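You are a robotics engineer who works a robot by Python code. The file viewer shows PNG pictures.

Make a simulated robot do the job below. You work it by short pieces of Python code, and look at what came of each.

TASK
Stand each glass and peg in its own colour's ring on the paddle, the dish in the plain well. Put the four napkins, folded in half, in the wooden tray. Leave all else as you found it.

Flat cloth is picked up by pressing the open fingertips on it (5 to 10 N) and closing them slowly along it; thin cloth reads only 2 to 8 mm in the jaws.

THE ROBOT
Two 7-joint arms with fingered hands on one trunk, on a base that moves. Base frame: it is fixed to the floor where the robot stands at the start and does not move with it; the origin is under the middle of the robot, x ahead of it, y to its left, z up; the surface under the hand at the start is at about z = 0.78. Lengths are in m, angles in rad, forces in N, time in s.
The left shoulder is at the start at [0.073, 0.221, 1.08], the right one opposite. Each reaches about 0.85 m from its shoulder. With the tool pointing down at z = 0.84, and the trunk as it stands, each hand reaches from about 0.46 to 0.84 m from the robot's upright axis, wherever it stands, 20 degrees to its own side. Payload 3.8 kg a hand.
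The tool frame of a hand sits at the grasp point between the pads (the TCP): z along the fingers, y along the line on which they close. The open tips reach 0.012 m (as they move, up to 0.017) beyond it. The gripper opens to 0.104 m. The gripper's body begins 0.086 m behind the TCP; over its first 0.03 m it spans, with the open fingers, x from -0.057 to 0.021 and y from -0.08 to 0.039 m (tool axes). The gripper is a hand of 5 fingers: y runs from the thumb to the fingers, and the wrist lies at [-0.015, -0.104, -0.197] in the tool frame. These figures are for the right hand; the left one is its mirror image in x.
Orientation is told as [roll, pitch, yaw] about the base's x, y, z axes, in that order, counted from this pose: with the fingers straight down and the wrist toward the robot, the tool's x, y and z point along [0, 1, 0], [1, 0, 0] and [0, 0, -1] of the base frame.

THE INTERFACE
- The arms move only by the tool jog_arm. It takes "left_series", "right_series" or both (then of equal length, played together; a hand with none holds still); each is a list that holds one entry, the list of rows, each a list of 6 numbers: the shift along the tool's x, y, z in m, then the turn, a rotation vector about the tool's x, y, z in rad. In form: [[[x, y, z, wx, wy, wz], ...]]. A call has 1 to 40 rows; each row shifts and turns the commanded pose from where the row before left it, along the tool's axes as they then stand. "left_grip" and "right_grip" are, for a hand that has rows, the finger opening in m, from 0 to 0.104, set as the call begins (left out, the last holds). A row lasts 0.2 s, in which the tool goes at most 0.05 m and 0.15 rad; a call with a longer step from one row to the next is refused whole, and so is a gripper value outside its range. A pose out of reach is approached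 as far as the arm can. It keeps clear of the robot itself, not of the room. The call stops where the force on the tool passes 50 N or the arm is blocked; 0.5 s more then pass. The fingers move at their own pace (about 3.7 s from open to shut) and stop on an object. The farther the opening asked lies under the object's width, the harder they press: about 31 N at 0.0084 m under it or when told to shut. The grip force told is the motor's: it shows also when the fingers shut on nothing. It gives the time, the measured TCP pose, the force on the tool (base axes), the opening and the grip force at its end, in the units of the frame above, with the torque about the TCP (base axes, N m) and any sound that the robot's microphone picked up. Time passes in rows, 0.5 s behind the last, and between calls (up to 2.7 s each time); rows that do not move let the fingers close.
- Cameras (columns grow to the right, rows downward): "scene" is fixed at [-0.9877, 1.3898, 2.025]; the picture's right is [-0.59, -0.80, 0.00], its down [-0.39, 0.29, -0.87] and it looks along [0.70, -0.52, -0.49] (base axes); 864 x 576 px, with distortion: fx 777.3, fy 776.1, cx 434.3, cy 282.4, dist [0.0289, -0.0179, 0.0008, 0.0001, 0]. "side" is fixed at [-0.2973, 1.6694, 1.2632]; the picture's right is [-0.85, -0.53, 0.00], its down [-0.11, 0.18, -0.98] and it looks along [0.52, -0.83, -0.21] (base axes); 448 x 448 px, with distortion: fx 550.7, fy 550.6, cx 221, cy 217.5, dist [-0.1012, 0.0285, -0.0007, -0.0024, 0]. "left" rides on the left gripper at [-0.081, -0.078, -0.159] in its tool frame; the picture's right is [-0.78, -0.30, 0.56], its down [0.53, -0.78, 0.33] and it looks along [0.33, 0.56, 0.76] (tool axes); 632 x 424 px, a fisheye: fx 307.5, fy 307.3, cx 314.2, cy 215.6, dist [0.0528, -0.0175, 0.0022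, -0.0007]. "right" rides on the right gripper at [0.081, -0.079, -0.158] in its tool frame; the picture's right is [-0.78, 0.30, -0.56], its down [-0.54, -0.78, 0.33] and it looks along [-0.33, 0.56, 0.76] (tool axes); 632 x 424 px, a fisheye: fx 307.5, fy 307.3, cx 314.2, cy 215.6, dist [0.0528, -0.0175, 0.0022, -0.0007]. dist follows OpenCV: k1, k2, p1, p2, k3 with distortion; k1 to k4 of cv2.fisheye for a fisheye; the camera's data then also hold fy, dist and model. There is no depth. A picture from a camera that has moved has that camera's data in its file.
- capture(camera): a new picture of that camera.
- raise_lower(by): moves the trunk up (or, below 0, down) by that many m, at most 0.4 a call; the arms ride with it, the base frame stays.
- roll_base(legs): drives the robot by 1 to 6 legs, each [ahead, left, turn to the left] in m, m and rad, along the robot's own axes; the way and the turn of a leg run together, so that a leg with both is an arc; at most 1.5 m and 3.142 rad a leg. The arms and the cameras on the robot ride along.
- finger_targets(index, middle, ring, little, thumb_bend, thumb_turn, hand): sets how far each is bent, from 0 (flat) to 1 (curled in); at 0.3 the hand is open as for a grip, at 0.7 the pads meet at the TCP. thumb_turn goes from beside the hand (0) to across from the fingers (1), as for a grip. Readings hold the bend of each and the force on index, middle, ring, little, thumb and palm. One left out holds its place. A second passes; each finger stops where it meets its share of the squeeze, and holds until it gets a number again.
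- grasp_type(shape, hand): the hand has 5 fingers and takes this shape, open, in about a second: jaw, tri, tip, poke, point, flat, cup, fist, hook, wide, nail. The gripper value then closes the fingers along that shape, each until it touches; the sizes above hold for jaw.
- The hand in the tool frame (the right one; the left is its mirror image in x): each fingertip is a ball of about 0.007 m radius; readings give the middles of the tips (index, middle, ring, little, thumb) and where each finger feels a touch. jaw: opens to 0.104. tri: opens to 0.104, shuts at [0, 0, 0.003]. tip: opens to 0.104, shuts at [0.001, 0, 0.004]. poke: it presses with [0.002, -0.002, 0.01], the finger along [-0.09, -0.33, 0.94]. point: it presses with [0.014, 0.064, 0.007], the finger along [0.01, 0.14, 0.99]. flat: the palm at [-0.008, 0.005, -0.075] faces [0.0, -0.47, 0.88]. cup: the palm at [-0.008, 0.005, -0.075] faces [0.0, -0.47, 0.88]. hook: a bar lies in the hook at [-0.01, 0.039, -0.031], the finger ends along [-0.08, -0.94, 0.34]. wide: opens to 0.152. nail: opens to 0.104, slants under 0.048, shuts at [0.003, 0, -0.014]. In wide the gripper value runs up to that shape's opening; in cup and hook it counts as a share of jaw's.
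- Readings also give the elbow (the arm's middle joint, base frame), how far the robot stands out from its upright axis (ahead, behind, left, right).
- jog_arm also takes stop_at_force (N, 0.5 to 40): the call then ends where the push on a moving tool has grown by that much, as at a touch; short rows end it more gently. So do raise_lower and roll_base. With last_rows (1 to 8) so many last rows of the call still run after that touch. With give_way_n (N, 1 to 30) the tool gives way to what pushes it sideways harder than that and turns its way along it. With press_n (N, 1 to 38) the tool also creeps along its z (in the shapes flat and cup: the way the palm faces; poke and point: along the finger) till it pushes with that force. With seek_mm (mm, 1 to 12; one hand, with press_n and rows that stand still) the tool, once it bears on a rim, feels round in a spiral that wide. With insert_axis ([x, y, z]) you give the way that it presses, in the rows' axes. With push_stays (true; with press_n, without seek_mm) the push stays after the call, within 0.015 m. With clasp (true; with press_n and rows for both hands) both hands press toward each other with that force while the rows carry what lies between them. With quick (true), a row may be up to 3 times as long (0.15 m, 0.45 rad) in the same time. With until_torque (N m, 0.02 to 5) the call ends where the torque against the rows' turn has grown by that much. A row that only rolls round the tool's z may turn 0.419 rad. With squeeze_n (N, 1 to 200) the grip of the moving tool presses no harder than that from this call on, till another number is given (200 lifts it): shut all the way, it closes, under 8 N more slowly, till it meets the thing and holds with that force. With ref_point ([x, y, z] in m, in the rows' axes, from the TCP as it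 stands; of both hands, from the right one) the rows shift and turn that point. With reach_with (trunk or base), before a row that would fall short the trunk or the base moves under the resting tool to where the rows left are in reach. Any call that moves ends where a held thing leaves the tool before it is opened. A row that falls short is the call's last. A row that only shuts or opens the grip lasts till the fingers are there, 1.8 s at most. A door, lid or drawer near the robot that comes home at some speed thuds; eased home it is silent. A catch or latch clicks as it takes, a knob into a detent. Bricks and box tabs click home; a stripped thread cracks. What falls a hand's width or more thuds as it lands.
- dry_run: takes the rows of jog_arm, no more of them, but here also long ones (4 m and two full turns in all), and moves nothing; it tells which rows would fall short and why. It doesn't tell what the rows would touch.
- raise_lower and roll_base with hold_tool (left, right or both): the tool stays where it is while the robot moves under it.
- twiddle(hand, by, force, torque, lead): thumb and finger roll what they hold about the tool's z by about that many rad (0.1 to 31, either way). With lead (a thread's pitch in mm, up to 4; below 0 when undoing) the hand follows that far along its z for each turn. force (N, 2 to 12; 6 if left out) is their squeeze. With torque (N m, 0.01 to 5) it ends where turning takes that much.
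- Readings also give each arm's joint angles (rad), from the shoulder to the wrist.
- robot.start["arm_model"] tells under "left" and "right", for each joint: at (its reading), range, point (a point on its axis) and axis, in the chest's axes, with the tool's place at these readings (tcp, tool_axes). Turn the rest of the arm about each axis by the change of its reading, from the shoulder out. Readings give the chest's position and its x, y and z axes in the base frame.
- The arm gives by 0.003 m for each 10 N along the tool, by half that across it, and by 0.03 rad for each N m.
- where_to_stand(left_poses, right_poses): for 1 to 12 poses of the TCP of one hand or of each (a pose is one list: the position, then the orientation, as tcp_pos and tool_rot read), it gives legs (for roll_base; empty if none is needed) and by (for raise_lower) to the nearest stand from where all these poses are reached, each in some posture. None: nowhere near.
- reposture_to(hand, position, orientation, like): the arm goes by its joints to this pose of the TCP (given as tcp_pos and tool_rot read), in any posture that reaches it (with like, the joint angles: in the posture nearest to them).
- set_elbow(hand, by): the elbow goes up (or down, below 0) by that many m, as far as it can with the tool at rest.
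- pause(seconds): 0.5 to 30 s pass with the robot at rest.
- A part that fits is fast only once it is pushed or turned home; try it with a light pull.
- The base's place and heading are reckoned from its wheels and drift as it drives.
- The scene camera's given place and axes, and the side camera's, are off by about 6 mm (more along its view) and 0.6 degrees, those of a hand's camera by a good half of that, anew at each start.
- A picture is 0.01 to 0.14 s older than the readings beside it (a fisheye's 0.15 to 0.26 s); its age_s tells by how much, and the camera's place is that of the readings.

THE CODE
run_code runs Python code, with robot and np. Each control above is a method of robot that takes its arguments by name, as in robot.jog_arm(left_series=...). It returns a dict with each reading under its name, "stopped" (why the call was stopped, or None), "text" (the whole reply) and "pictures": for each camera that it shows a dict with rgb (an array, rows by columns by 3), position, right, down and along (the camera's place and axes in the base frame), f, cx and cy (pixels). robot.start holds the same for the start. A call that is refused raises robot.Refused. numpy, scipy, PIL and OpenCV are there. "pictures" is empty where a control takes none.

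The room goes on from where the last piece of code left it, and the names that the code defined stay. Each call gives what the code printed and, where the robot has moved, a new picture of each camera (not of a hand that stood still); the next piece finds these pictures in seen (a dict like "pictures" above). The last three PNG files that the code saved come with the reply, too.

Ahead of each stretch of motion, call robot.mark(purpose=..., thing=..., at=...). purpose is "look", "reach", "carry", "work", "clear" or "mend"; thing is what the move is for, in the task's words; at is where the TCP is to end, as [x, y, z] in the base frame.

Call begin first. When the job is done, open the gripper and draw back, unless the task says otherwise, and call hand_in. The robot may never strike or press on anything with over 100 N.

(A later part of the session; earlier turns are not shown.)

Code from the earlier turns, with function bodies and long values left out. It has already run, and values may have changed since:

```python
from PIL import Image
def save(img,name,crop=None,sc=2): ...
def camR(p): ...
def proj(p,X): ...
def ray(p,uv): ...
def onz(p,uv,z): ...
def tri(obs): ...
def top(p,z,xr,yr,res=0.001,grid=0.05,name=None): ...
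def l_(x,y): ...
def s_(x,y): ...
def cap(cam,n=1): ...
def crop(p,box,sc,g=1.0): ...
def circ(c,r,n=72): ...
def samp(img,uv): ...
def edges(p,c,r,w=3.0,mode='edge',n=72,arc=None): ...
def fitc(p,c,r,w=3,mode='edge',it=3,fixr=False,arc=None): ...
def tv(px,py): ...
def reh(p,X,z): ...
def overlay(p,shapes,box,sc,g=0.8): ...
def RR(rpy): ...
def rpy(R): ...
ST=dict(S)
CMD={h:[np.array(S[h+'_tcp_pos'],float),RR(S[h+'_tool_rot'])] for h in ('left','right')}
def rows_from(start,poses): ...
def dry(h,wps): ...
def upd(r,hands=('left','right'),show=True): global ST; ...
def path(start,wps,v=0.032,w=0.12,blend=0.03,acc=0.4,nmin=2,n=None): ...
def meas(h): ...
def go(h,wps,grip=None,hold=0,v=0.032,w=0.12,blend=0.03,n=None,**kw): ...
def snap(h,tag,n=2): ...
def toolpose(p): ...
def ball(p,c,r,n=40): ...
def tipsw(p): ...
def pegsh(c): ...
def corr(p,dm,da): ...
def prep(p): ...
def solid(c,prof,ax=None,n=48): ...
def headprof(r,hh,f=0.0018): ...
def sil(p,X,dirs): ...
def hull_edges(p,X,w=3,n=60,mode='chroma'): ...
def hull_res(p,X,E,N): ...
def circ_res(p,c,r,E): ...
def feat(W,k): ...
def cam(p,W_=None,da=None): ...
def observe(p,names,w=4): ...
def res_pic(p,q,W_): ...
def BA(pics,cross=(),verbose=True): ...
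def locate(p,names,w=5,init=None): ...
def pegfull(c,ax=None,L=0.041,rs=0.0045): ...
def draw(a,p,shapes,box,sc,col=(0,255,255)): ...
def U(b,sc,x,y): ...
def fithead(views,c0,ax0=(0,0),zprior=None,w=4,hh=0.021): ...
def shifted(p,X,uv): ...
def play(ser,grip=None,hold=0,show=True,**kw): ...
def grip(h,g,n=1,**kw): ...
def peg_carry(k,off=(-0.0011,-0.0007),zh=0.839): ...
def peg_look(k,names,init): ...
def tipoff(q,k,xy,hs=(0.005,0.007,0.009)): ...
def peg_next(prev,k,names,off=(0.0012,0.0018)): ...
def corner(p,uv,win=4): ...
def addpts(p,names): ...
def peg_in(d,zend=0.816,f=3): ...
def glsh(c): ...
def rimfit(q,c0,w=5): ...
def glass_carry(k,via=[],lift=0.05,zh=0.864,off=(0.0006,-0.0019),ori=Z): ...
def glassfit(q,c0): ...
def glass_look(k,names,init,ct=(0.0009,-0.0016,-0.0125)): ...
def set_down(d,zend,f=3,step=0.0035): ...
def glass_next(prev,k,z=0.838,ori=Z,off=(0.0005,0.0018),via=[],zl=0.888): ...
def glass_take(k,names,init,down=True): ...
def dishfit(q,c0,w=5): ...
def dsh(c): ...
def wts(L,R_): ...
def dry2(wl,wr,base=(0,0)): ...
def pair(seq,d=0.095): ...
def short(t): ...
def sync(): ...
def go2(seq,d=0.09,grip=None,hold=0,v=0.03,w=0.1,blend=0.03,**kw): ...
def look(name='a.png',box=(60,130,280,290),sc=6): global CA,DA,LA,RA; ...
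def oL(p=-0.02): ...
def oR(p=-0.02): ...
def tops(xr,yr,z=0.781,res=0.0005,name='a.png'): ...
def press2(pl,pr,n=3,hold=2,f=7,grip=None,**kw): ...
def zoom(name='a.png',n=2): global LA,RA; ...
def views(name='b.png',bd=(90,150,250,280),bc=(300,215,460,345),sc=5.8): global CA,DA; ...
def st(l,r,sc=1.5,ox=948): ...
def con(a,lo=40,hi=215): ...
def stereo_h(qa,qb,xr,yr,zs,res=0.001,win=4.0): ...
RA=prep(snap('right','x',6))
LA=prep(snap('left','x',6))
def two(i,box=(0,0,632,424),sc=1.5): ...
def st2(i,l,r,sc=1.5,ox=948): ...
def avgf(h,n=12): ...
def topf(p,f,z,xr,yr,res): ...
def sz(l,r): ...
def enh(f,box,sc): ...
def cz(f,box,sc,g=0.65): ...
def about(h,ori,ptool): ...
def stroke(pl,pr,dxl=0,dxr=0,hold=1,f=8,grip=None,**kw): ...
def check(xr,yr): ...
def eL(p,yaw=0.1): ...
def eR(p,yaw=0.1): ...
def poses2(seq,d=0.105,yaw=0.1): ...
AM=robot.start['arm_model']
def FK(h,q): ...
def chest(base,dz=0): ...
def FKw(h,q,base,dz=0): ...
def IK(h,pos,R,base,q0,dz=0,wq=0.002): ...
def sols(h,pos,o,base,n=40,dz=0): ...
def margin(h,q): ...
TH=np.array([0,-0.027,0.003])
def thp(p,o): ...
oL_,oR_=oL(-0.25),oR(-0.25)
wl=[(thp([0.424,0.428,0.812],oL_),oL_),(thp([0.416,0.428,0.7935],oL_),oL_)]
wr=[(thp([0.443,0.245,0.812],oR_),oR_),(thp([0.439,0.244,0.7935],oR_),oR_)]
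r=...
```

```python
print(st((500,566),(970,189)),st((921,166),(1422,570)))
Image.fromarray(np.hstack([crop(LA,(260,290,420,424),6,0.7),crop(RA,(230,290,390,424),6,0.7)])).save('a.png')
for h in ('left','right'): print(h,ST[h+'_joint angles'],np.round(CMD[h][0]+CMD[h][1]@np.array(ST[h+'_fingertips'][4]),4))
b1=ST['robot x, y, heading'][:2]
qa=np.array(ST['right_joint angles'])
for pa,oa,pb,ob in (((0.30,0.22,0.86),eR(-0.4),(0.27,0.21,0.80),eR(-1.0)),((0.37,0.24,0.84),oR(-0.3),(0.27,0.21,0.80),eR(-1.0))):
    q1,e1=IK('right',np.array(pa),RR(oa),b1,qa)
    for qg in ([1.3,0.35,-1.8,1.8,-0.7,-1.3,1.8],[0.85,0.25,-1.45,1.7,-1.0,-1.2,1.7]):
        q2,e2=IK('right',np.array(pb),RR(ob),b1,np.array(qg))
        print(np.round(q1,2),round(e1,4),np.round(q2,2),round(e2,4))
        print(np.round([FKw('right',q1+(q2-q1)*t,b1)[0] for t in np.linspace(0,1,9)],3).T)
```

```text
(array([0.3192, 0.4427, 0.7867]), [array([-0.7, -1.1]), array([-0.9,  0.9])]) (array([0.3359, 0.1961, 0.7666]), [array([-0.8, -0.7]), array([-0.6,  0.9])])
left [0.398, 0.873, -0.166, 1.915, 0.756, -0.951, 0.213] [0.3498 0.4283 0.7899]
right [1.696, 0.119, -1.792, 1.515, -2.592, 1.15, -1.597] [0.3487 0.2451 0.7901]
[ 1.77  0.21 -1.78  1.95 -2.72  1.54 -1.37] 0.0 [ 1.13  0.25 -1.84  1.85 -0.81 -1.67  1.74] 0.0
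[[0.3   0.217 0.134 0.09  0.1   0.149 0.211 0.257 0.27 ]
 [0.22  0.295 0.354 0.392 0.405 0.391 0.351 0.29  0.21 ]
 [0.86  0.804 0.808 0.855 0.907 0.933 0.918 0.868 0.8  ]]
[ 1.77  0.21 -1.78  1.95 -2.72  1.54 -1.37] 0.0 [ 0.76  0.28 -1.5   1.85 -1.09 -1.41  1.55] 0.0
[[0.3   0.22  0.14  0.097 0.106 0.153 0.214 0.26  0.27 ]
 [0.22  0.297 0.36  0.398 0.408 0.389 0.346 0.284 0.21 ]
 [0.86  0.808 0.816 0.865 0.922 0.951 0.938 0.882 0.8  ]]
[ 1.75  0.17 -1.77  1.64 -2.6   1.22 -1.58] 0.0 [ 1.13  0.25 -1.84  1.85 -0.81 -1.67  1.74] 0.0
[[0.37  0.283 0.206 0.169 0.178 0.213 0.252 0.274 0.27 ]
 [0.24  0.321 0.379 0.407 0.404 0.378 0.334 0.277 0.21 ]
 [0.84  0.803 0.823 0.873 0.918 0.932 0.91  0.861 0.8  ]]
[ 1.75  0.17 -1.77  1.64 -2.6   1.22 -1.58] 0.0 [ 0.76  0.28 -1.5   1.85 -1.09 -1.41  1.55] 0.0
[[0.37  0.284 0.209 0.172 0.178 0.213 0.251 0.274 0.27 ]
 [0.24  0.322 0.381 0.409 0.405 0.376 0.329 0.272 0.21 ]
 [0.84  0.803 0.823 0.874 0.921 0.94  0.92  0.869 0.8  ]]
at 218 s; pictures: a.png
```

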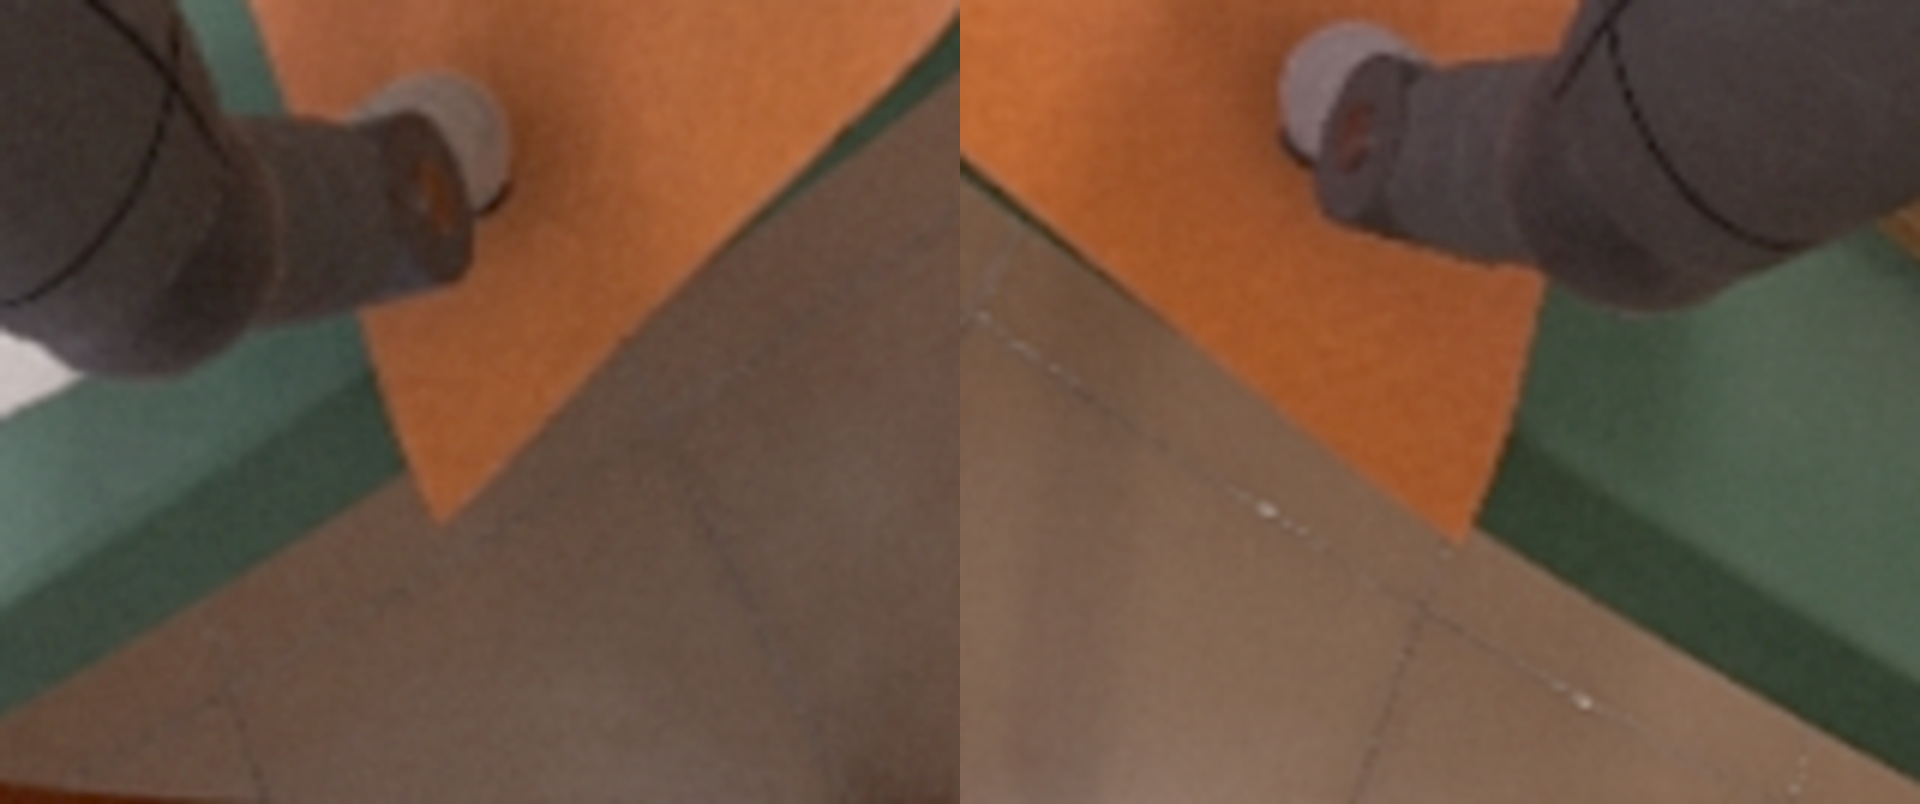

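```python
sync()
def dryh(h,w,base=None):
    o=np.array([base[0]-ST['robot x, y, heading'][0],base[1]-ST['robot x, y, heading'][1],0]) if base is not None else np.zeros(3)
    t=robot.dry_run(**{h+'_series':[rows_from(CMD[h],[(np.array(p,float)-o,RR(r_)) for p,r_ in w])]})['text']
    return ' | '.join(l for l in t.split('\n') if 'fingertips' not in l)[:170]
for base in (None,(-0.3,0.12),(-0.3,0.33),(-0.36,0.40)):
  for pit in (-0.8,-1.0):
    for yaw in (0.2,0.5,0.8,1.1):
        w=[([0.36,0.24,0.83],eR(-0.25,yaw)),([0.30,0.21,0.80],eR(-0.6,yaw)),([0.31,0.21,0.77],eR(pit,yaw)),([0.336,0.222,0.785],eR(pit,yaw)),([0.42,0.222,1.05],eR(-0.5,yaw))]
        print(base,pit,yaw,dryh('right',w,base))
```

```text
None -0.8 0.2 right hand would fall short: row 3 (row 3: joint 3, 5 at its end (1 is at the shoulder); short by 0.004 m and 0.017 rad; another posture of the arm reaches the last pose;
None -0.8 0.5 right hand would fall short: row 2, 3, 4, 5 (row 2: joint 5 at its end (1 is at the shoulder); short by 0.04 m and 0.192 rad; another posture of the arm reaches the last 
None -0.8 0.8 every row is in reach
None -0.8 1.1 every row is in reach
None -1.0 0.2 right hand would fall short: row 3, 4 (row 3: joint 3, 5 at its end (1 is at the shoulder); short by 0.015 m and 0.192 rad; another posture of the arm reaches the last po
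None -1.0 0.5 right hand would fall short: row 2, 3, 4, 5 (row 2: joint 5 at its end (1 is at the shoulder); short by 0.04 m and 0.192 rad; another posture of the arm reaches the last 
None -1.0 0.8 right hand would fall short: row 3 (row 3: joint 5, 7 at its end (1 is at the shoulder); short by 0.005 m and 0.07 rad; another posture of the arm reaches the last pose; 
None -1.0 1.1 every row is in reach
(-0.3, 0.12) -0.8 0.2 right hand would fall short: row 3, 4 (row 3: joint 3, 5 at its end (1 is at the shoulder); short by 0.016 m and 0.105 rad; another posture of the arm reaches the last po
(-0.3, 0.12) -0.8 0.5 right hand would fall short: row 2, 3, 4, 5 (row 2: joint 5 at its end (1 is at the shoulder); short by 0.032 m and 0.157 rad; another posture of the arm reaches the last
(-0.3, 0.12) -0.8 0.8 right hand would fall short: row 5 (row 5: joint 7 at its end (1 is at the shoulder); short by 0.016 m and 0.017 rad; another posture of the arm reaches the last pose; wi
(-0.3, 0.12) -0.8 1.1 every row is in reach
(-0.3, 0.12) -1.0 0.2 right hand would fall short: row 3, 4, 5 (row 3: joint 3, 5 at its end (1 is at the shoulder); short by 0.022 m and 0.279 rad; another posture of the arm reaches the last
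(-0.3, 0.12) -1.0 0.5 right hand would fall short: row 2, 3, 4, 5 (row 2: joint 5 at its end (1 is at the shoulder); short by 0.032 m and 0.157 rad; another posture of the arm reaches the last
(-0.3, 0.12) -1.0 0.8 right hand would fall short: row 5 (row 5: joint 7 at its end (1 is at the shoulder); short by 0.013 m and 0.017 rad; another posture of the arm reaches the last pose; wi
(-0.3, 0.12) -1.0 1.1 every row is in reach
(-0.3, 0.33) -0.8 0.2 right hand would fall short: row 2, 3, 4, 5 (row 2: joint 5 at its end (1 is at the shoulder); short by 0.04 m and 0.192 rad; another posture of the arm reaches the last 
(-0.3, 0.33) -0.8 0.5 every row is in reach
(-0.3, 0.33) -0.8 0.8 every row is in reach
(-0.3, 0.33) -0.8 1.1 every row is in reach
(-0.3, 0.33) -1.0 0.2 right hand would fall short: row 2, 3, 4, 5 (row 2: joint 5 at its end (1 is at the shoulder); short by 0.04 m and 0.192 rad; another posture of the arm reaches the last 
(-0.3, 0.33) -1.0 0.5 every row is in reach
(-0.3, 0.33) -1.0 0.8 every row is in reach
(-0.3, 0.33) -1.0 1.1 every row is in reach
(-0.36, 0.4) -0.8 0.2 right hand would fall short: row 2, 4 (row 2: joint 5 at its end (1 is at the shoulder); short by 0.029 m and 0.14 rad; another posture of the arm reaches the last pose; 
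(-0.36, 0.4) -0.8 0.5 right hand would fall short: row 5 (row 5: joint 3, 5 at its end (1 is at the shoulder); short by 0.021 m and 0.035 rad; another posture of the arm reaches the last pose;
(-0.36, 0.4) -0.8 0.8 every row is in reach
(-0.36, 0.4) -0.8 1.1 right hand would fall short: row 5 (row 5: the arm is stretched; short by 0.077 m and 0.087 rad; no clear posture reaches the last pose from here; it does with the base 0
(-0.36, 0.4) -1.0 0.2 right hand would fall short: row 2, 3, 4, 5 (row 2: joint 5 at its end (1 is at the shoulder); short by 0.029 m and 0.14 rad; another posture of the arm reaches the last 
(-0.36, 0.4) -1.0 0.5 right hand would fall short: row 5 (row 5: joint 3, 5 at its end (1 is at the shoulder); short by 0.013 m and 0.035 rad; another posture of the arm reaches the last pose;
(-0.36, 0.4) -1.0 0.8 every row is in reach
(-0.36, 0.4) -1.0 1.1 right hand would fall short: row 4, 5 (row 4: the arm is stretched; short by 0.003 m and 0.0 rad; no clear posture reaches the last pose from here; it does with the base
at 218 s; pictures: scene, side
```

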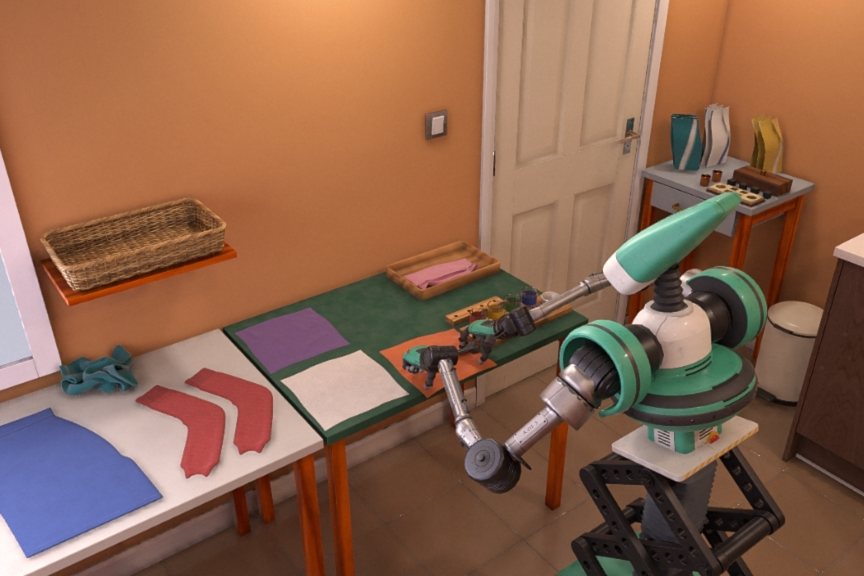

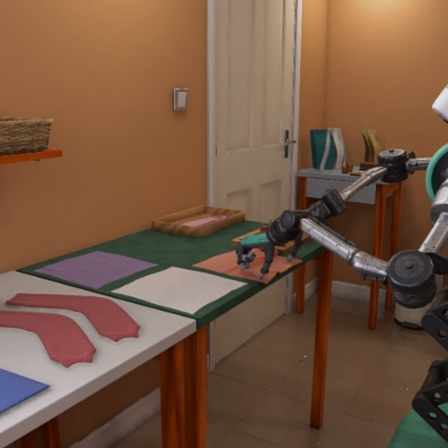

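```python
HP=np.array([[0,0,0.012],[0.081,-0.079,-0.158],[0.10,-0.10,-0.19],[-0.058,0.06,-0.06],[0.024,0.074,-0.06],[-0.058,-0.068,-0.1],[0.02,-0.068,-0.05],[-0.015,-0.104,-0.197]])
def swing(q1,q2):
    P=np.array([(lambda p,R,_:p+HP@R.T)(*FKw('right',q1+(q2-q1)*t,b1)) for t in np.linspace(0,1,25)])
    tcp=P[:,0];d=(tcp[-1]-tcp[0]);u=np.clip((tcp-tcp[0])@d/(d@d),0,1);dev=np.linalg.norm(tcp-tcp[0]-u[:,None]*d,axis=1).max()
    A=P.reshape(-1,3)
    return 'dev %.3f sink %.3f'%(dev,min(tcp[0,2],tcp[-1,2])-tcp[:,2].min()),np.round(A.min(0),2),np.round(A.max(0),2)
for pa,oa,pb,ob in (((0.30,0.07,0.88),eR(-0.25,0.2),(0.28,0.10,0.84),eR(-1.0)),((0.30,0.10,0.88),eR(-0.3,0.4),(0.28,0.18,0.82),eR(-1.0)),((0.30,0.12,0.88),eR(-0.4,0.6),(0.28,0.20,0.82),eR(-1.0,0.3)),((0.28,0.05,0.86),eR(-0.3,0.3),(0.28,0.20,0.80),eR(-1.0,0.1))):
    q1,e1=IK('right',np.array(pa),RR(oa),b1,qa)
    for qg in ([0.85,0.4,-1.45,1.9,-1.0,-1.2,1.7],[0.3,0.3,-0.9,1.9,-1.2,-0.8,1.5]):
        q2,e2=IK('right',np.array(pb),RR(ob),b1,np.array(qg))
        print(pa,pb,np.round(q1,2),round(e1,3),np.round(q2,2),round(e2,3),np.round(FKw('right',q2,b1)[2][3],2));print('    ',swing(q1,q2))
```

```text
(0.3, 0.07, 0.88) (0.28, 0.1, 0.84) [ 1.87  0.81 -1.76  2.27 -2.52  1.23 -1.67] 0.0 [ 0.8   0.68 -1.44  2.19 -0.99 -1.35  1.57] 0.0 [ 0.   -0.26  0.88]
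     ('dev 0.257 sink 0.000', array([ 0.05, -0.  ,  0.8 ]), array([0.35, 0.28, 1.08]))
(0.3, 0.07, 0.88) (0.28, 0.1, 0.84) [ 1.87  0.81 -1.76  2.27 -2.52  1.23 -1.67] 0.0 [ 0.2   0.45 -0.88  2.19 -1.2  -0.9   1.32] 0.0 [-0.12 -0.21  0.81]
     ('dev 0.293 sink 0.000', array([ 0.05, -0.  ,  0.81]), array([0.35, 0.3 , 1.08]))
(0.3, 0.1, 0.88) (0.28, 0.18, 0.82) [ 1.87  0.81 -1.79  2.25 -2.57  1.05 -1.76] 0.0 [ 0.79  0.39 -1.47  1.97 -1.04 -1.39  1.53] 0.0 [ 0.02 -0.18  0.84]
     ('dev 0.245 sink 0.000', array([0.06, 0.01, 0.78]), array([0.36, 0.32, 1.08]))
(0.3, 0.1, 0.88) (0.28, 0.18, 0.82) [ 1.87  0.81 -1.79  2.25 -2.57  1.05 -1.76] 0.0 [ 0.26  0.21 -1.01  1.97 -1.34 -0.94  1.33] 0.0 [-0.11 -0.14  0.79]
     ('dev 0.272 sink 0.000', array([0.06, 0.01, 0.79]), array([0.36, 0.35, 1.08]))
(0.3, 0.12, 0.88) (0.28, 0.2, 0.82) [ 1.85  0.85 -1.83  2.24 -2.69  0.81 -1.82] 0.0 [ 0.85  0.47 -1.5   2.   -0.99 -1.19  1.59] 0.0 [ 0.03 -0.21  0.86]
     ('dev 0.214 sink 0.000', array([0.05, 0.01, 0.77]), array([0.36, 0.31, 1.07]))
(0.3, 0.12, 0.88) (0.28, 0.2, 0.82) [ 1.85  0.85 -1.83  2.24 -2.69  0.81 -1.82] 0.0 [ 0.32  0.3  -1.01  2.   -1.21 -0.77  1.34] 0.0 [-0.09 -0.16  0.8 ]
     ('dev 0.238 sink 0.000', array([0.05, 0.01, 0.78]), array([0.36, 0.33, 1.07]))
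(0.28, 0.05, 0.86) (0.28, 0.2, 0.8) [ 1.83  0.96 -1.84  2.37 -2.68  1.1  -1.7 ] 0.0 [ 0.77  0.31 -1.49  1.86 -1.07 -1.39  1.57] 0.0 [ 0.02 -0.16  0.84]
     ('dev 0.223 sink 0.000', array([ 0.05, -0.03,  0.76]), array([0.33, 0.32, 1.06]))
(0.28, 0.05, 0.86) (0.28, 0.2, 0.8) [ 1.83  0.96 -1.84  2.37 -2.68  1.1  -1.7 ] 0.0 [ 0.28  0.16 -1.04  1.86 -1.41 -0.96  1.4 ] 0.0 [-0.1  -0.12  0.79]
     ('dev 0.247 sink 0.000', array([ 0.05, -0.03,  0.77]), array([0.33, 0.35, 1.06]))
at 218 s; pictures: none, as the robot has not moved
```

```python
pa,oa,pb,ob=(0.275,0.08,0.91),eR(-0.4,0.65),(0.275,0.175,0.85),eR(-1.0,0.35)
q1,e1=IK('right',np.array(pa),RR(oa),b1,qa);q2,e2=IK('right',np.array(pb),RR(ob),b1,np.array([0.95,0.6,-1.55,2.1,-0.9,-1.2,1.7]))
print(np.round(q1,2),np.round(q2,2),swing(q1,q2))
wl=[([0.376,0.424,0.83],oL(-0.27)),([0.30,0.44,0.845],eL(-0.6,0.15)),([0.285,0.44,0.80],eL(-1.0,0.1))]
wr=[([0.376,0.247,0.835],oR(-0.27)),([0.31,0.17,0.885],eR(-0.33,0.4)),(pa,oa)]
t_=dry2(wl,wr,None);print(t_)
if t_.startswith('every'):
    robot.mark(purpose='reach',thing='orange napkin',at=[0.336,0.325,0.786])
    r=go2((wl,wr),v=0.035,w=0.11,blend=0.03);print(ST['right_joint angles'],ST['left_joint angles'],ST['left_elbow'])
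    print(swing(np.array(ST['right_joint angles']),q2))
```

```text
[ 1.92  1.06 -1.81  2.37 -2.53  0.73 -2.01] [ 0.98  0.6  -1.56  2.15 -0.89 -1.2   1.61] ('dev 0.205 sink 0.000', array([ 0.04, -0.04,  0.8 ]), array([0.34, 0.26, 1.11]))
every row is in reach
left t 220.4 pos [0.2826, 0.4414, 0.7947] rot [0.005, -1.002, -0.106] F [0.1, -0.2, -0.1] T [0.0, -0.02, 0.02] w 0.0418 gf 0.0 ff [0.0, 0.0, 0.1, 0.0, 0.0, 0.0]
right t 220.4 pos [0.2724, 0.0809, 0.9053] rot [0.0, -0.4, 0.655] F [0.1, 0.5, 0.0] T [-0.07, -0.02, -0.05] w 0.04 gf 0.1 ff [0.0, 0.0, 0.1, 0.1, 0.1, 0.1]
   err mm [-2.4  1.4 -5.3] rot [ 0.002 -0.002 -0.002]
   err mm [-2.6  0.9 -4.7] rot [-0.     0.     0.005]
[1.93, 1.07, -1.833, 2.381, -2.55, 0.719, -1.993] [-0.426, 0.52, 0.22, 2.11, 0.469, 0.154, 0.073] [-0.262, 0.4929, 0.864]
('dev 0.204 sink 0.000', array([ 0.04, -0.04,  0.8 ]), array([0.33, 0.26, 1.1 ]))
at 220 s; pictures: scene, right, left, side
```

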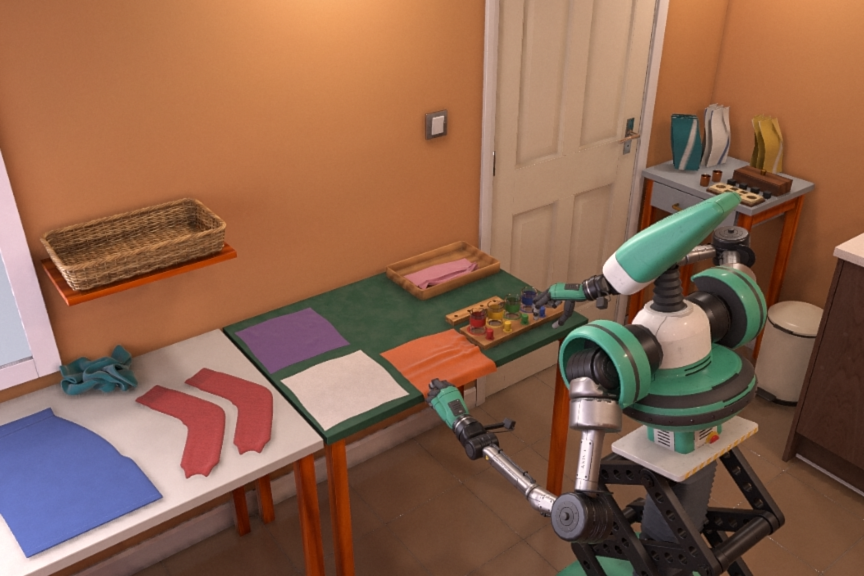

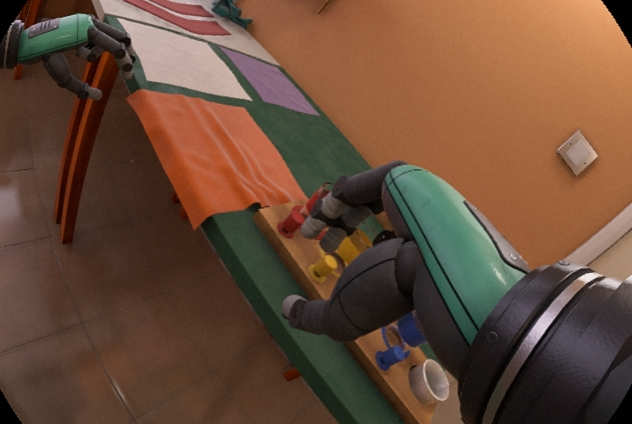

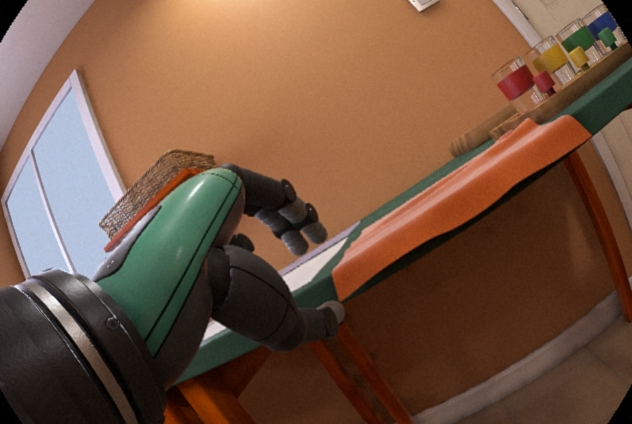

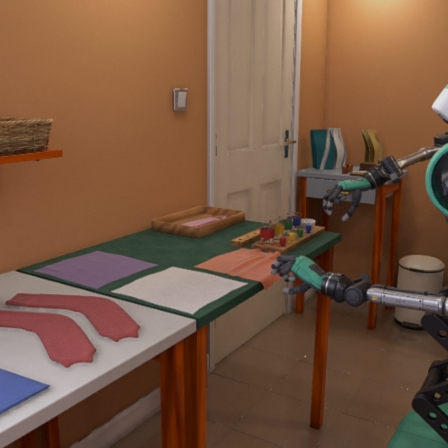

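```python
try:
    r=upd(robot.reposture_to(hand='right',position=list(pb),orientation=ob,like=[float(v) for v in q2]));sync()
    print([l for l in r['text'].split('\n') if not l.startswith(('left_','right_'))]);print(ST['right_joint angles'],ST['right_elbow'])
    look()
except robot.Refused as e: print('refused',e)
```

```text
left t 224.6 pos [0.2828, 0.4413, 0.7946] rot [0.003, -1.002, -0.106] F [-0.2, 0.1, 0.0] T [0.01, -0.01, 0.0] w 0.0418 gf 0.0 ff [0.0, 0.0, 0.0, 0.0, 0.0, 0.0]
right t 224.6 pos [0.2754, 0.1748, 0.8503] rot [0.001, -1.0, 0.347] F [0.2, 1.0, 0.2] T [0.02, 0.06, -0.11] w 0.04 gf 0.1 ff [0.0, 0.0, 0.1, 0.0, 0.0, 0.0]
['t: 224.6', 'trunk travel left (down, up): [-0.165, 0.291]', 'robot x, y, heading: [-0.2054, 0.1218, 0.0]', 'stands out: [0.52, 0.39, 0.44, 0.42]', 'chest position: [-0.172, 0.1217, 1.0882]', 'chest axes: [[0.9753, 0.0012, -0.2208], [-0.0013, 1.0, -0.0001], [0.2208, 0.0003, 0.9753]]']
[1.145, 0.604, -1.709, 2.159, -0.836, -1.293, 1.696] [0.069, -0.241, 0.9209]
at 225 s; pictures: scene, right, side, a.png
```

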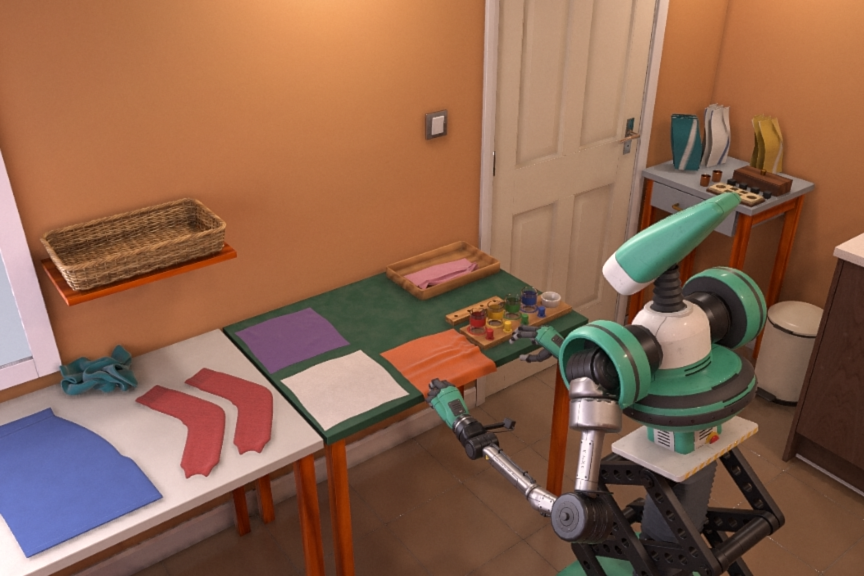

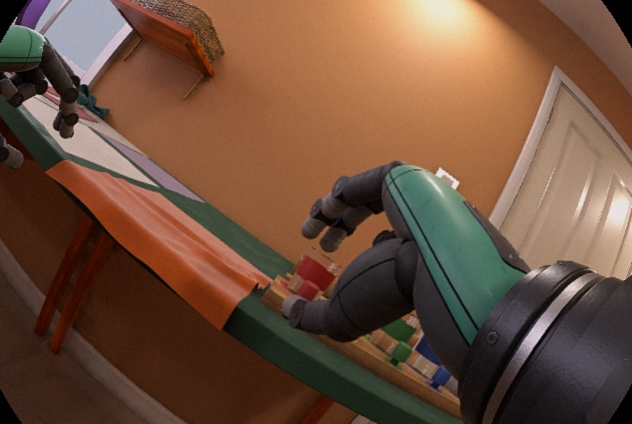

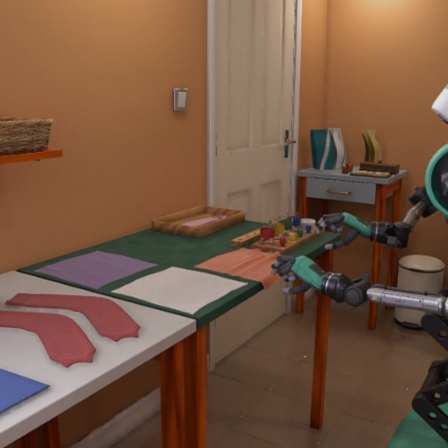

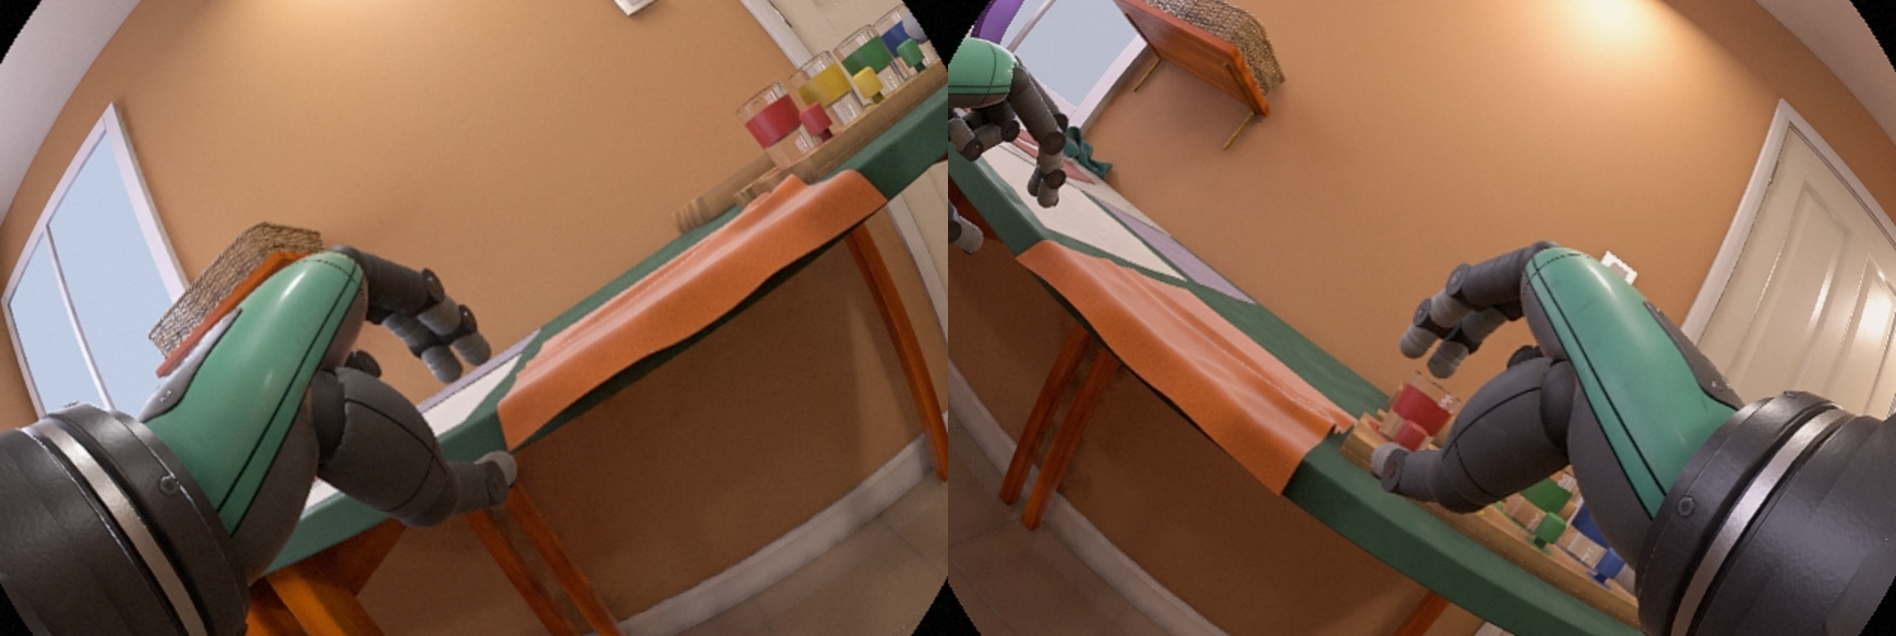

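```python
for n_,l,r_ in (('Lc',(511,452),(1016,258)),('Rc',(886,200),(1283,494)),('Le',(498,402),(1046,239)),('Re',(850,168),(1312,447))):
    q_=st(l,r_);print(n_,np.round(q_[0],4),q_[1])
Image.fromarray(np.hstack([crop(LA,(300,220,420,330),8,0.7),crop(RA,(20,130,140,240),8,0.7)])).save('a.png')
Image.fromarray(np.hstack([crop(LA,(500,80,620,190),8,0.7),crop(RA,(170,250,290,360),8,0.7)])).save('b.png')
DA=cap('side',4);CA=cap('scene',4)
Image.fromarray(np.hstack([crop(DA,(220,225,320,305),9,0.7),crop(CA,(400,325,510,405),9,0.7)])).save('c.png')
```

```text
Lc [0.3339 0.4545 0.7601] [array([-3. , -3.1]), array([-1.3,  3. ])]
Rc [0.3336 0.2028 0.7568] [array([-1.3, -1.1]), array([-0.6,  1.5])]
Le [0.3477 0.4488 0.7838] [array([-1.6, -1.4]), array([-0.6,  1.6])]
Re [0.3493 0.2039 0.7832] [array([-3.5, -2.9]), array([-1.6,  4.1])]
at 225 s; pictures: a.png, b.png, c.png
```

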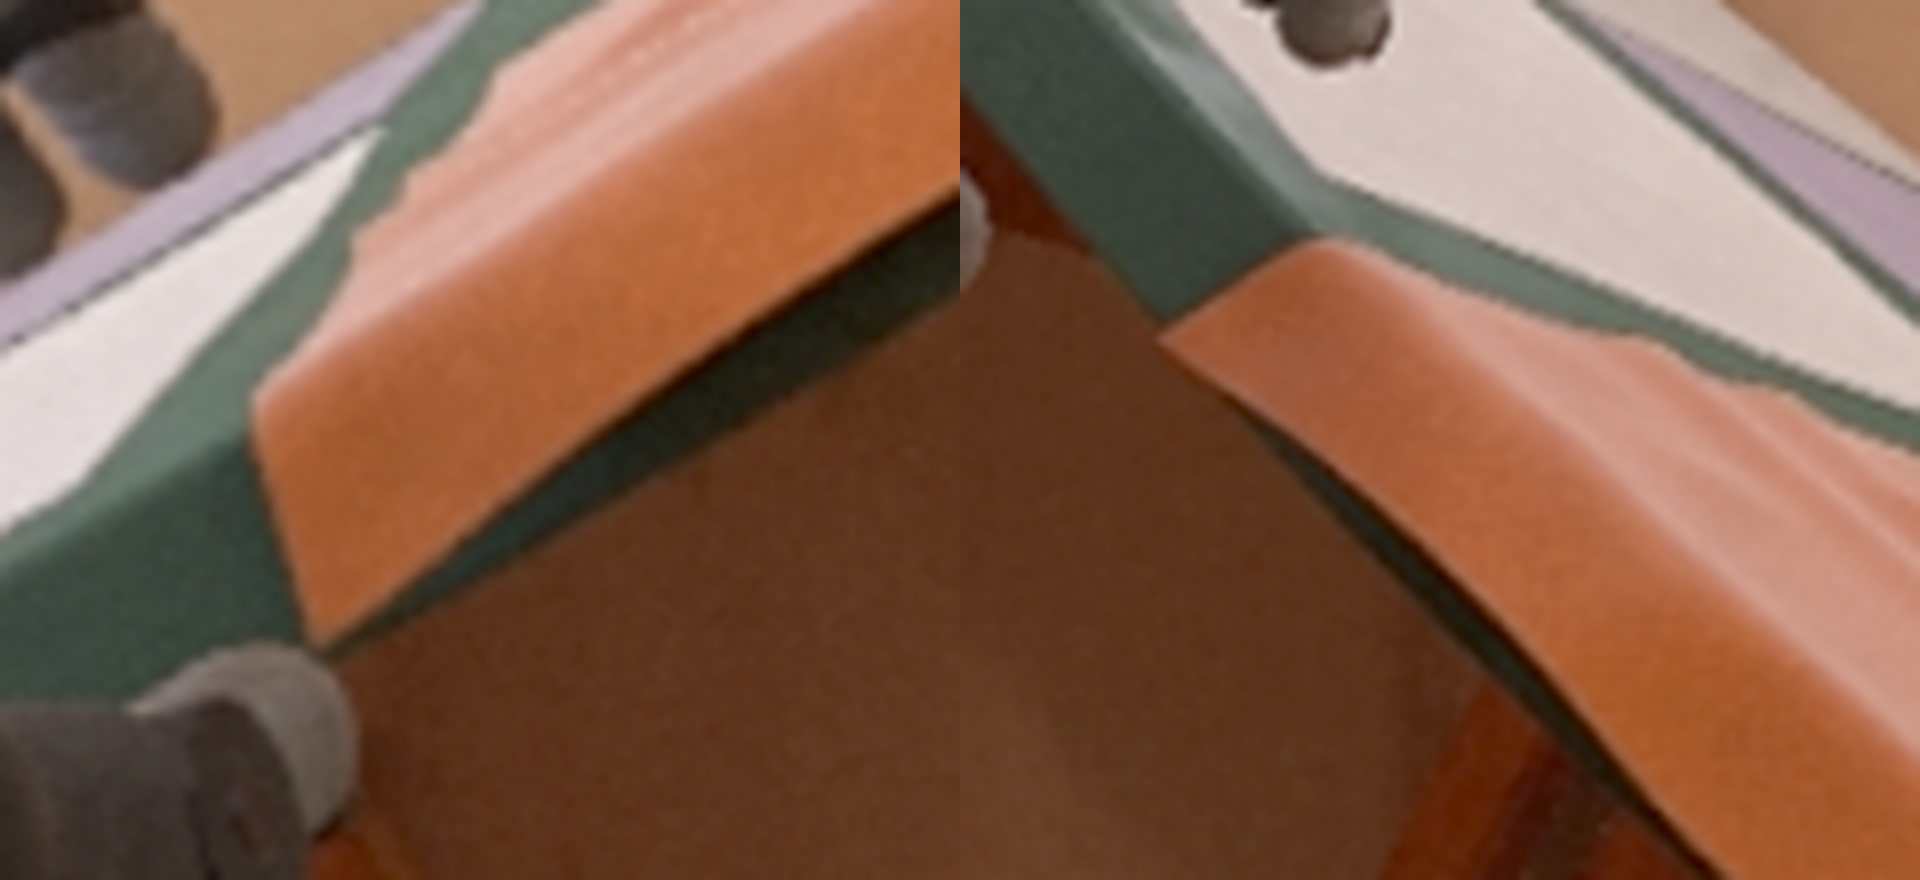

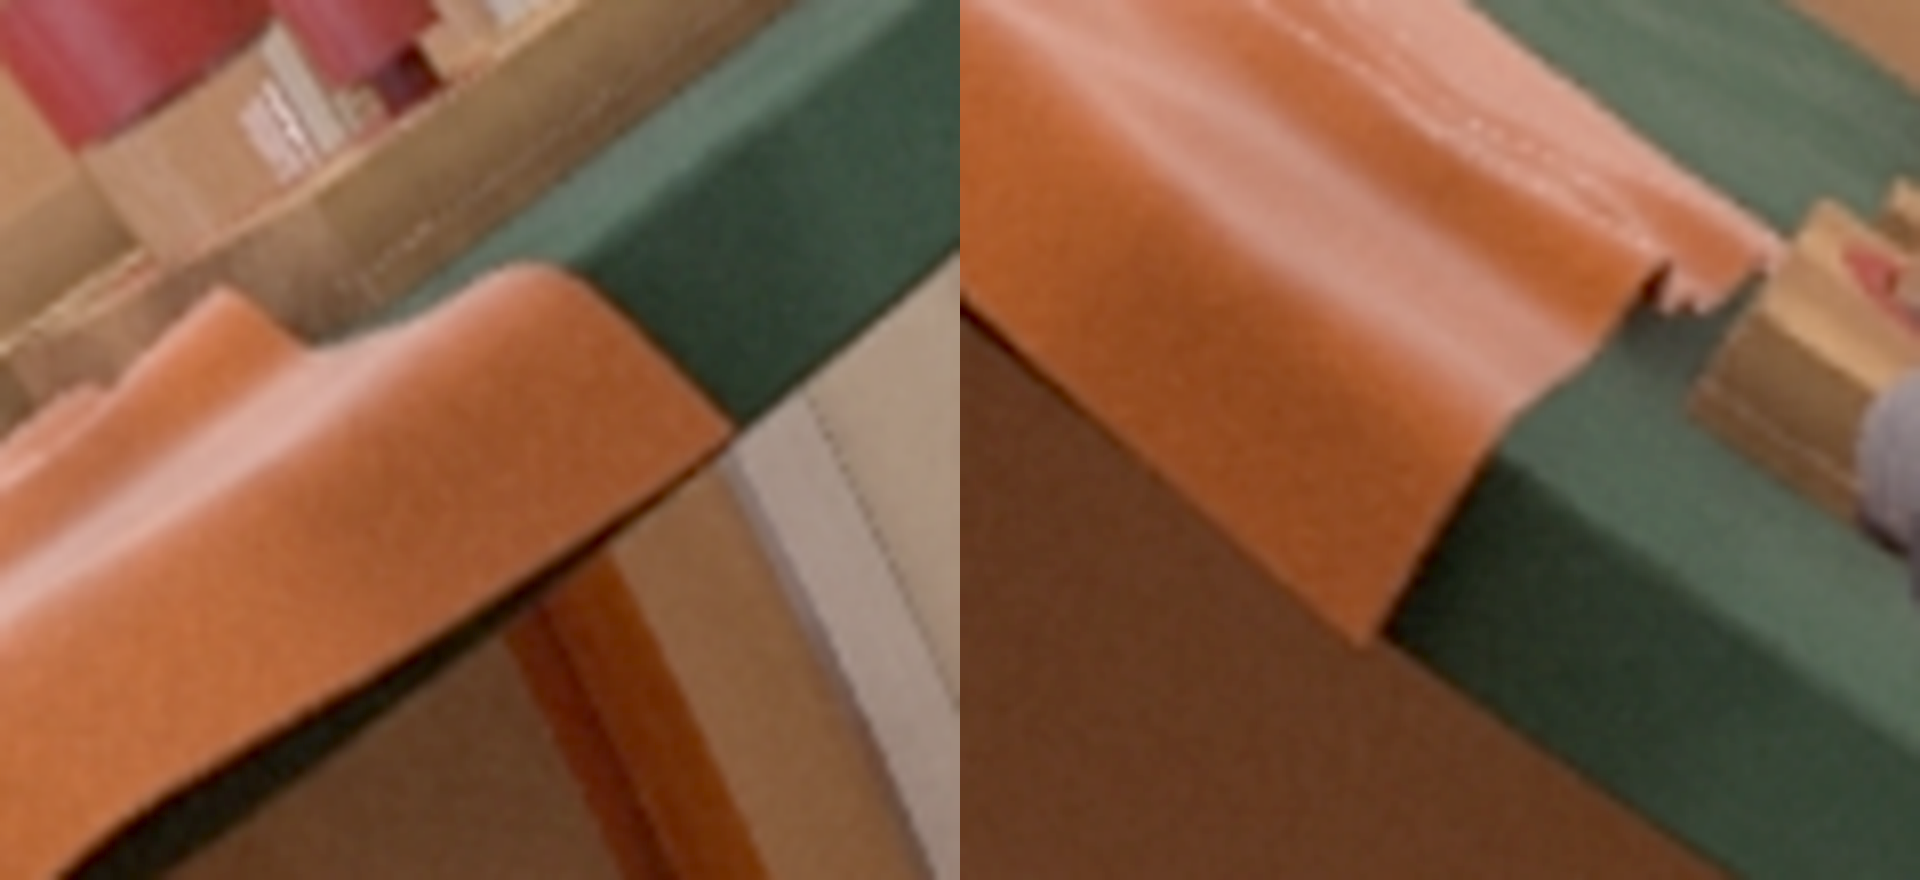

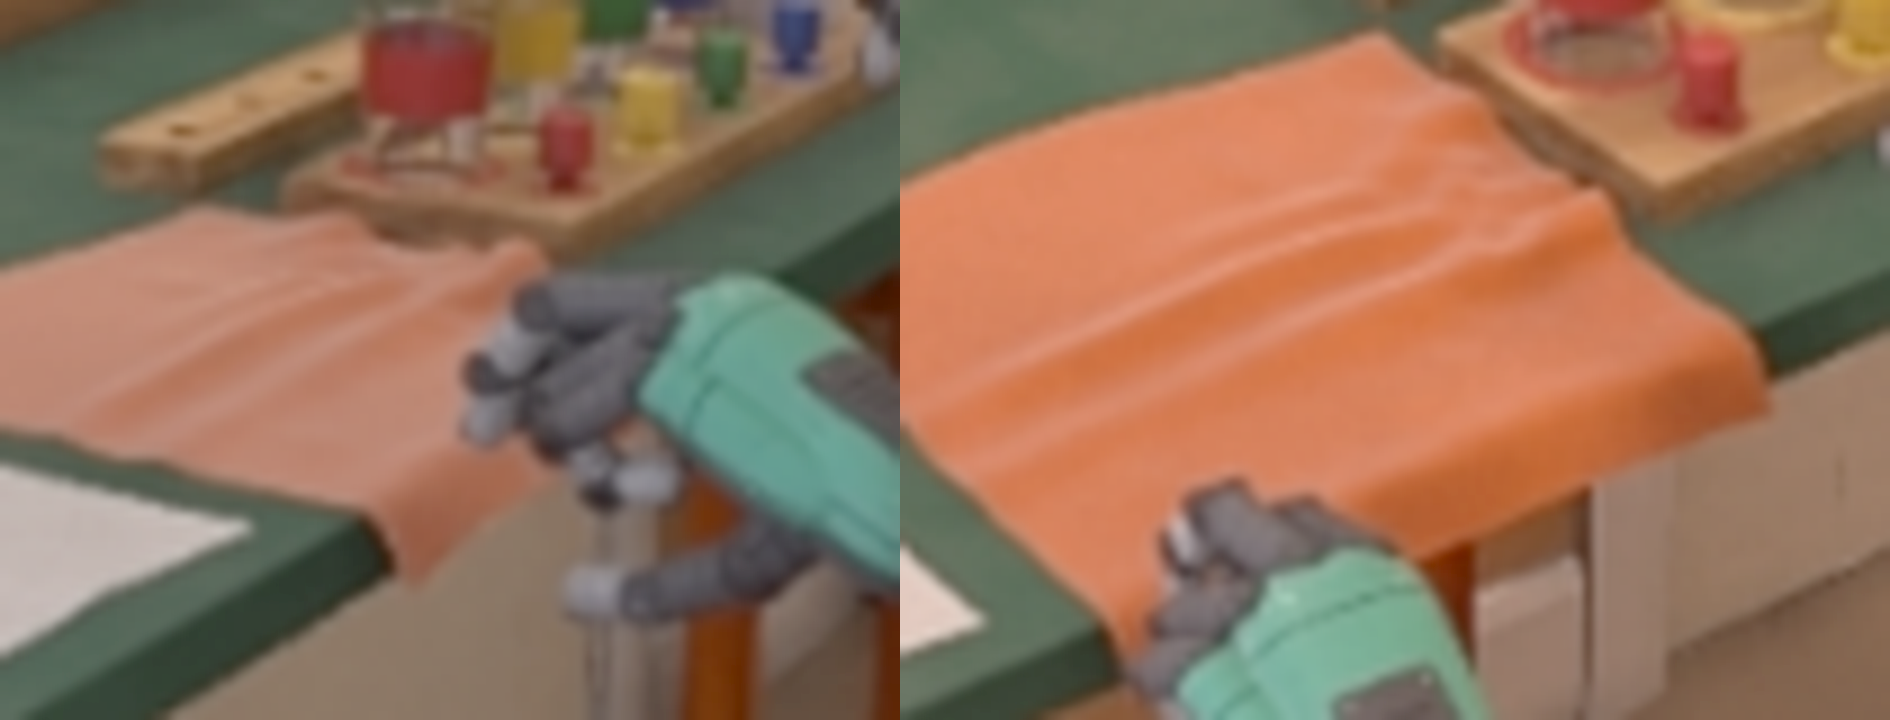

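```python
def thumb_pose(p,o,w): return np.array(p,float)-RR(o)@np.array([0,-(w/2+0.007),0.003])
PE=-1.1
wl=[(thumb_pose([0.312,0.434,0.742],eL(PE),0.052),eL(PE))]
wr=[([0.29,0.21,0.79],eR(PE,0.15)),(thumb_pose([0.312,0.222,0.742],eR(PE),0.052),eR(PE))]
ext=lambda y,e:[(thumb_pose([0.34,y,0.744],e(PE),0.052),e(PE)),([0.33,y,0.785],e(PE)),([0.38,y,0.92],e(-0.8)),([0.44,y,1.08],e(-0.5))]
t_=dry2(wl+ext(0.434,eL),wr+ext(0.222,eR),None);print(t_)
if t_.startswith('every'):
    r=go2((wl,wr),grip=0.052,v=0.025,w=0.1,blend=0.02);print(ST['right_joint angles'],ST['left_joint angles'],ST['left_elbow'],ST['right_elbow'])
    look()
```

```text
Traceback (most recent call last):
  File "code106", line 6, in <module>
    t_=dry2(wl+ext(0.434,eL),wr+ext(0.222,eR),None);print(t_)
  File "code47", line 13, in dry2
    return ' | '.join(l for l in robot.dry_run(**a)['text'].split('\n') if 'fingertips' not in l)
                                 ~~~~~~~~~~~~~^^^^^
Refused: give rows for one hand, or as many for the one as for the other
at 225 s; pictures: none, as the robot has not moved
```

```python
wl=[([0.30,0.439,0.783],eL(PE)),(thumb_pose([0.312,0.434,0.742],eL(PE),0.052),eL(PE))]
t_=dry2(wl+ext(0.434,eL),wr+ext(0.222,eR),None);print(t_)
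if t_.startswith('every'):
    r=go2((wl,wr),grip=0.052,v=0.025,w=0.1,blend=0.02);print(ST['right_joint angles'],ST['left_joint angles'],ST['left_elbow'],ST['right_elbow'])
    look()
```

```text
every row is in reach
left t 226.3 pos [0.3245, 0.4319, 0.773] rot [-0.014, -1.094, -0.085] F [-0.3, -0.3, 0.3] T [0.01, 0.04, 0.06] w 0.0505 gf 0.0 ff [0.0, 0.0, 0.0, 0.0, 0.0, 0.0]
right t 226.3 pos [0.3239, 0.2233, 0.7728] rot [0.002, -1.105, 0.101] F [0.1, 0.7, 0.1] T [0.05, 0.03, -0.09] w 0.0493 gf 0.0 ff [0.0, 0.1, 0.0, 0.0, 0.0, 0.0]
   err mm [ 0.3 -0.9  0.2] rot [-0.006  0.007  0.003]
   err mm [-0.3  0.1  0. ] rot [ 0.001 -0.005  0.003]
[0.986, 0.195, -1.696, 1.555, -1.025, -1.463, 1.836] [-0.227, 0.49, 0.08, 1.901, 0.435, 0.29, 0.051] [-0.219, 0.482, 0.8361] [0.0659, -0.1271, 0.8661]
at 226 s; pictures: scene, right, left, side, a.png
```

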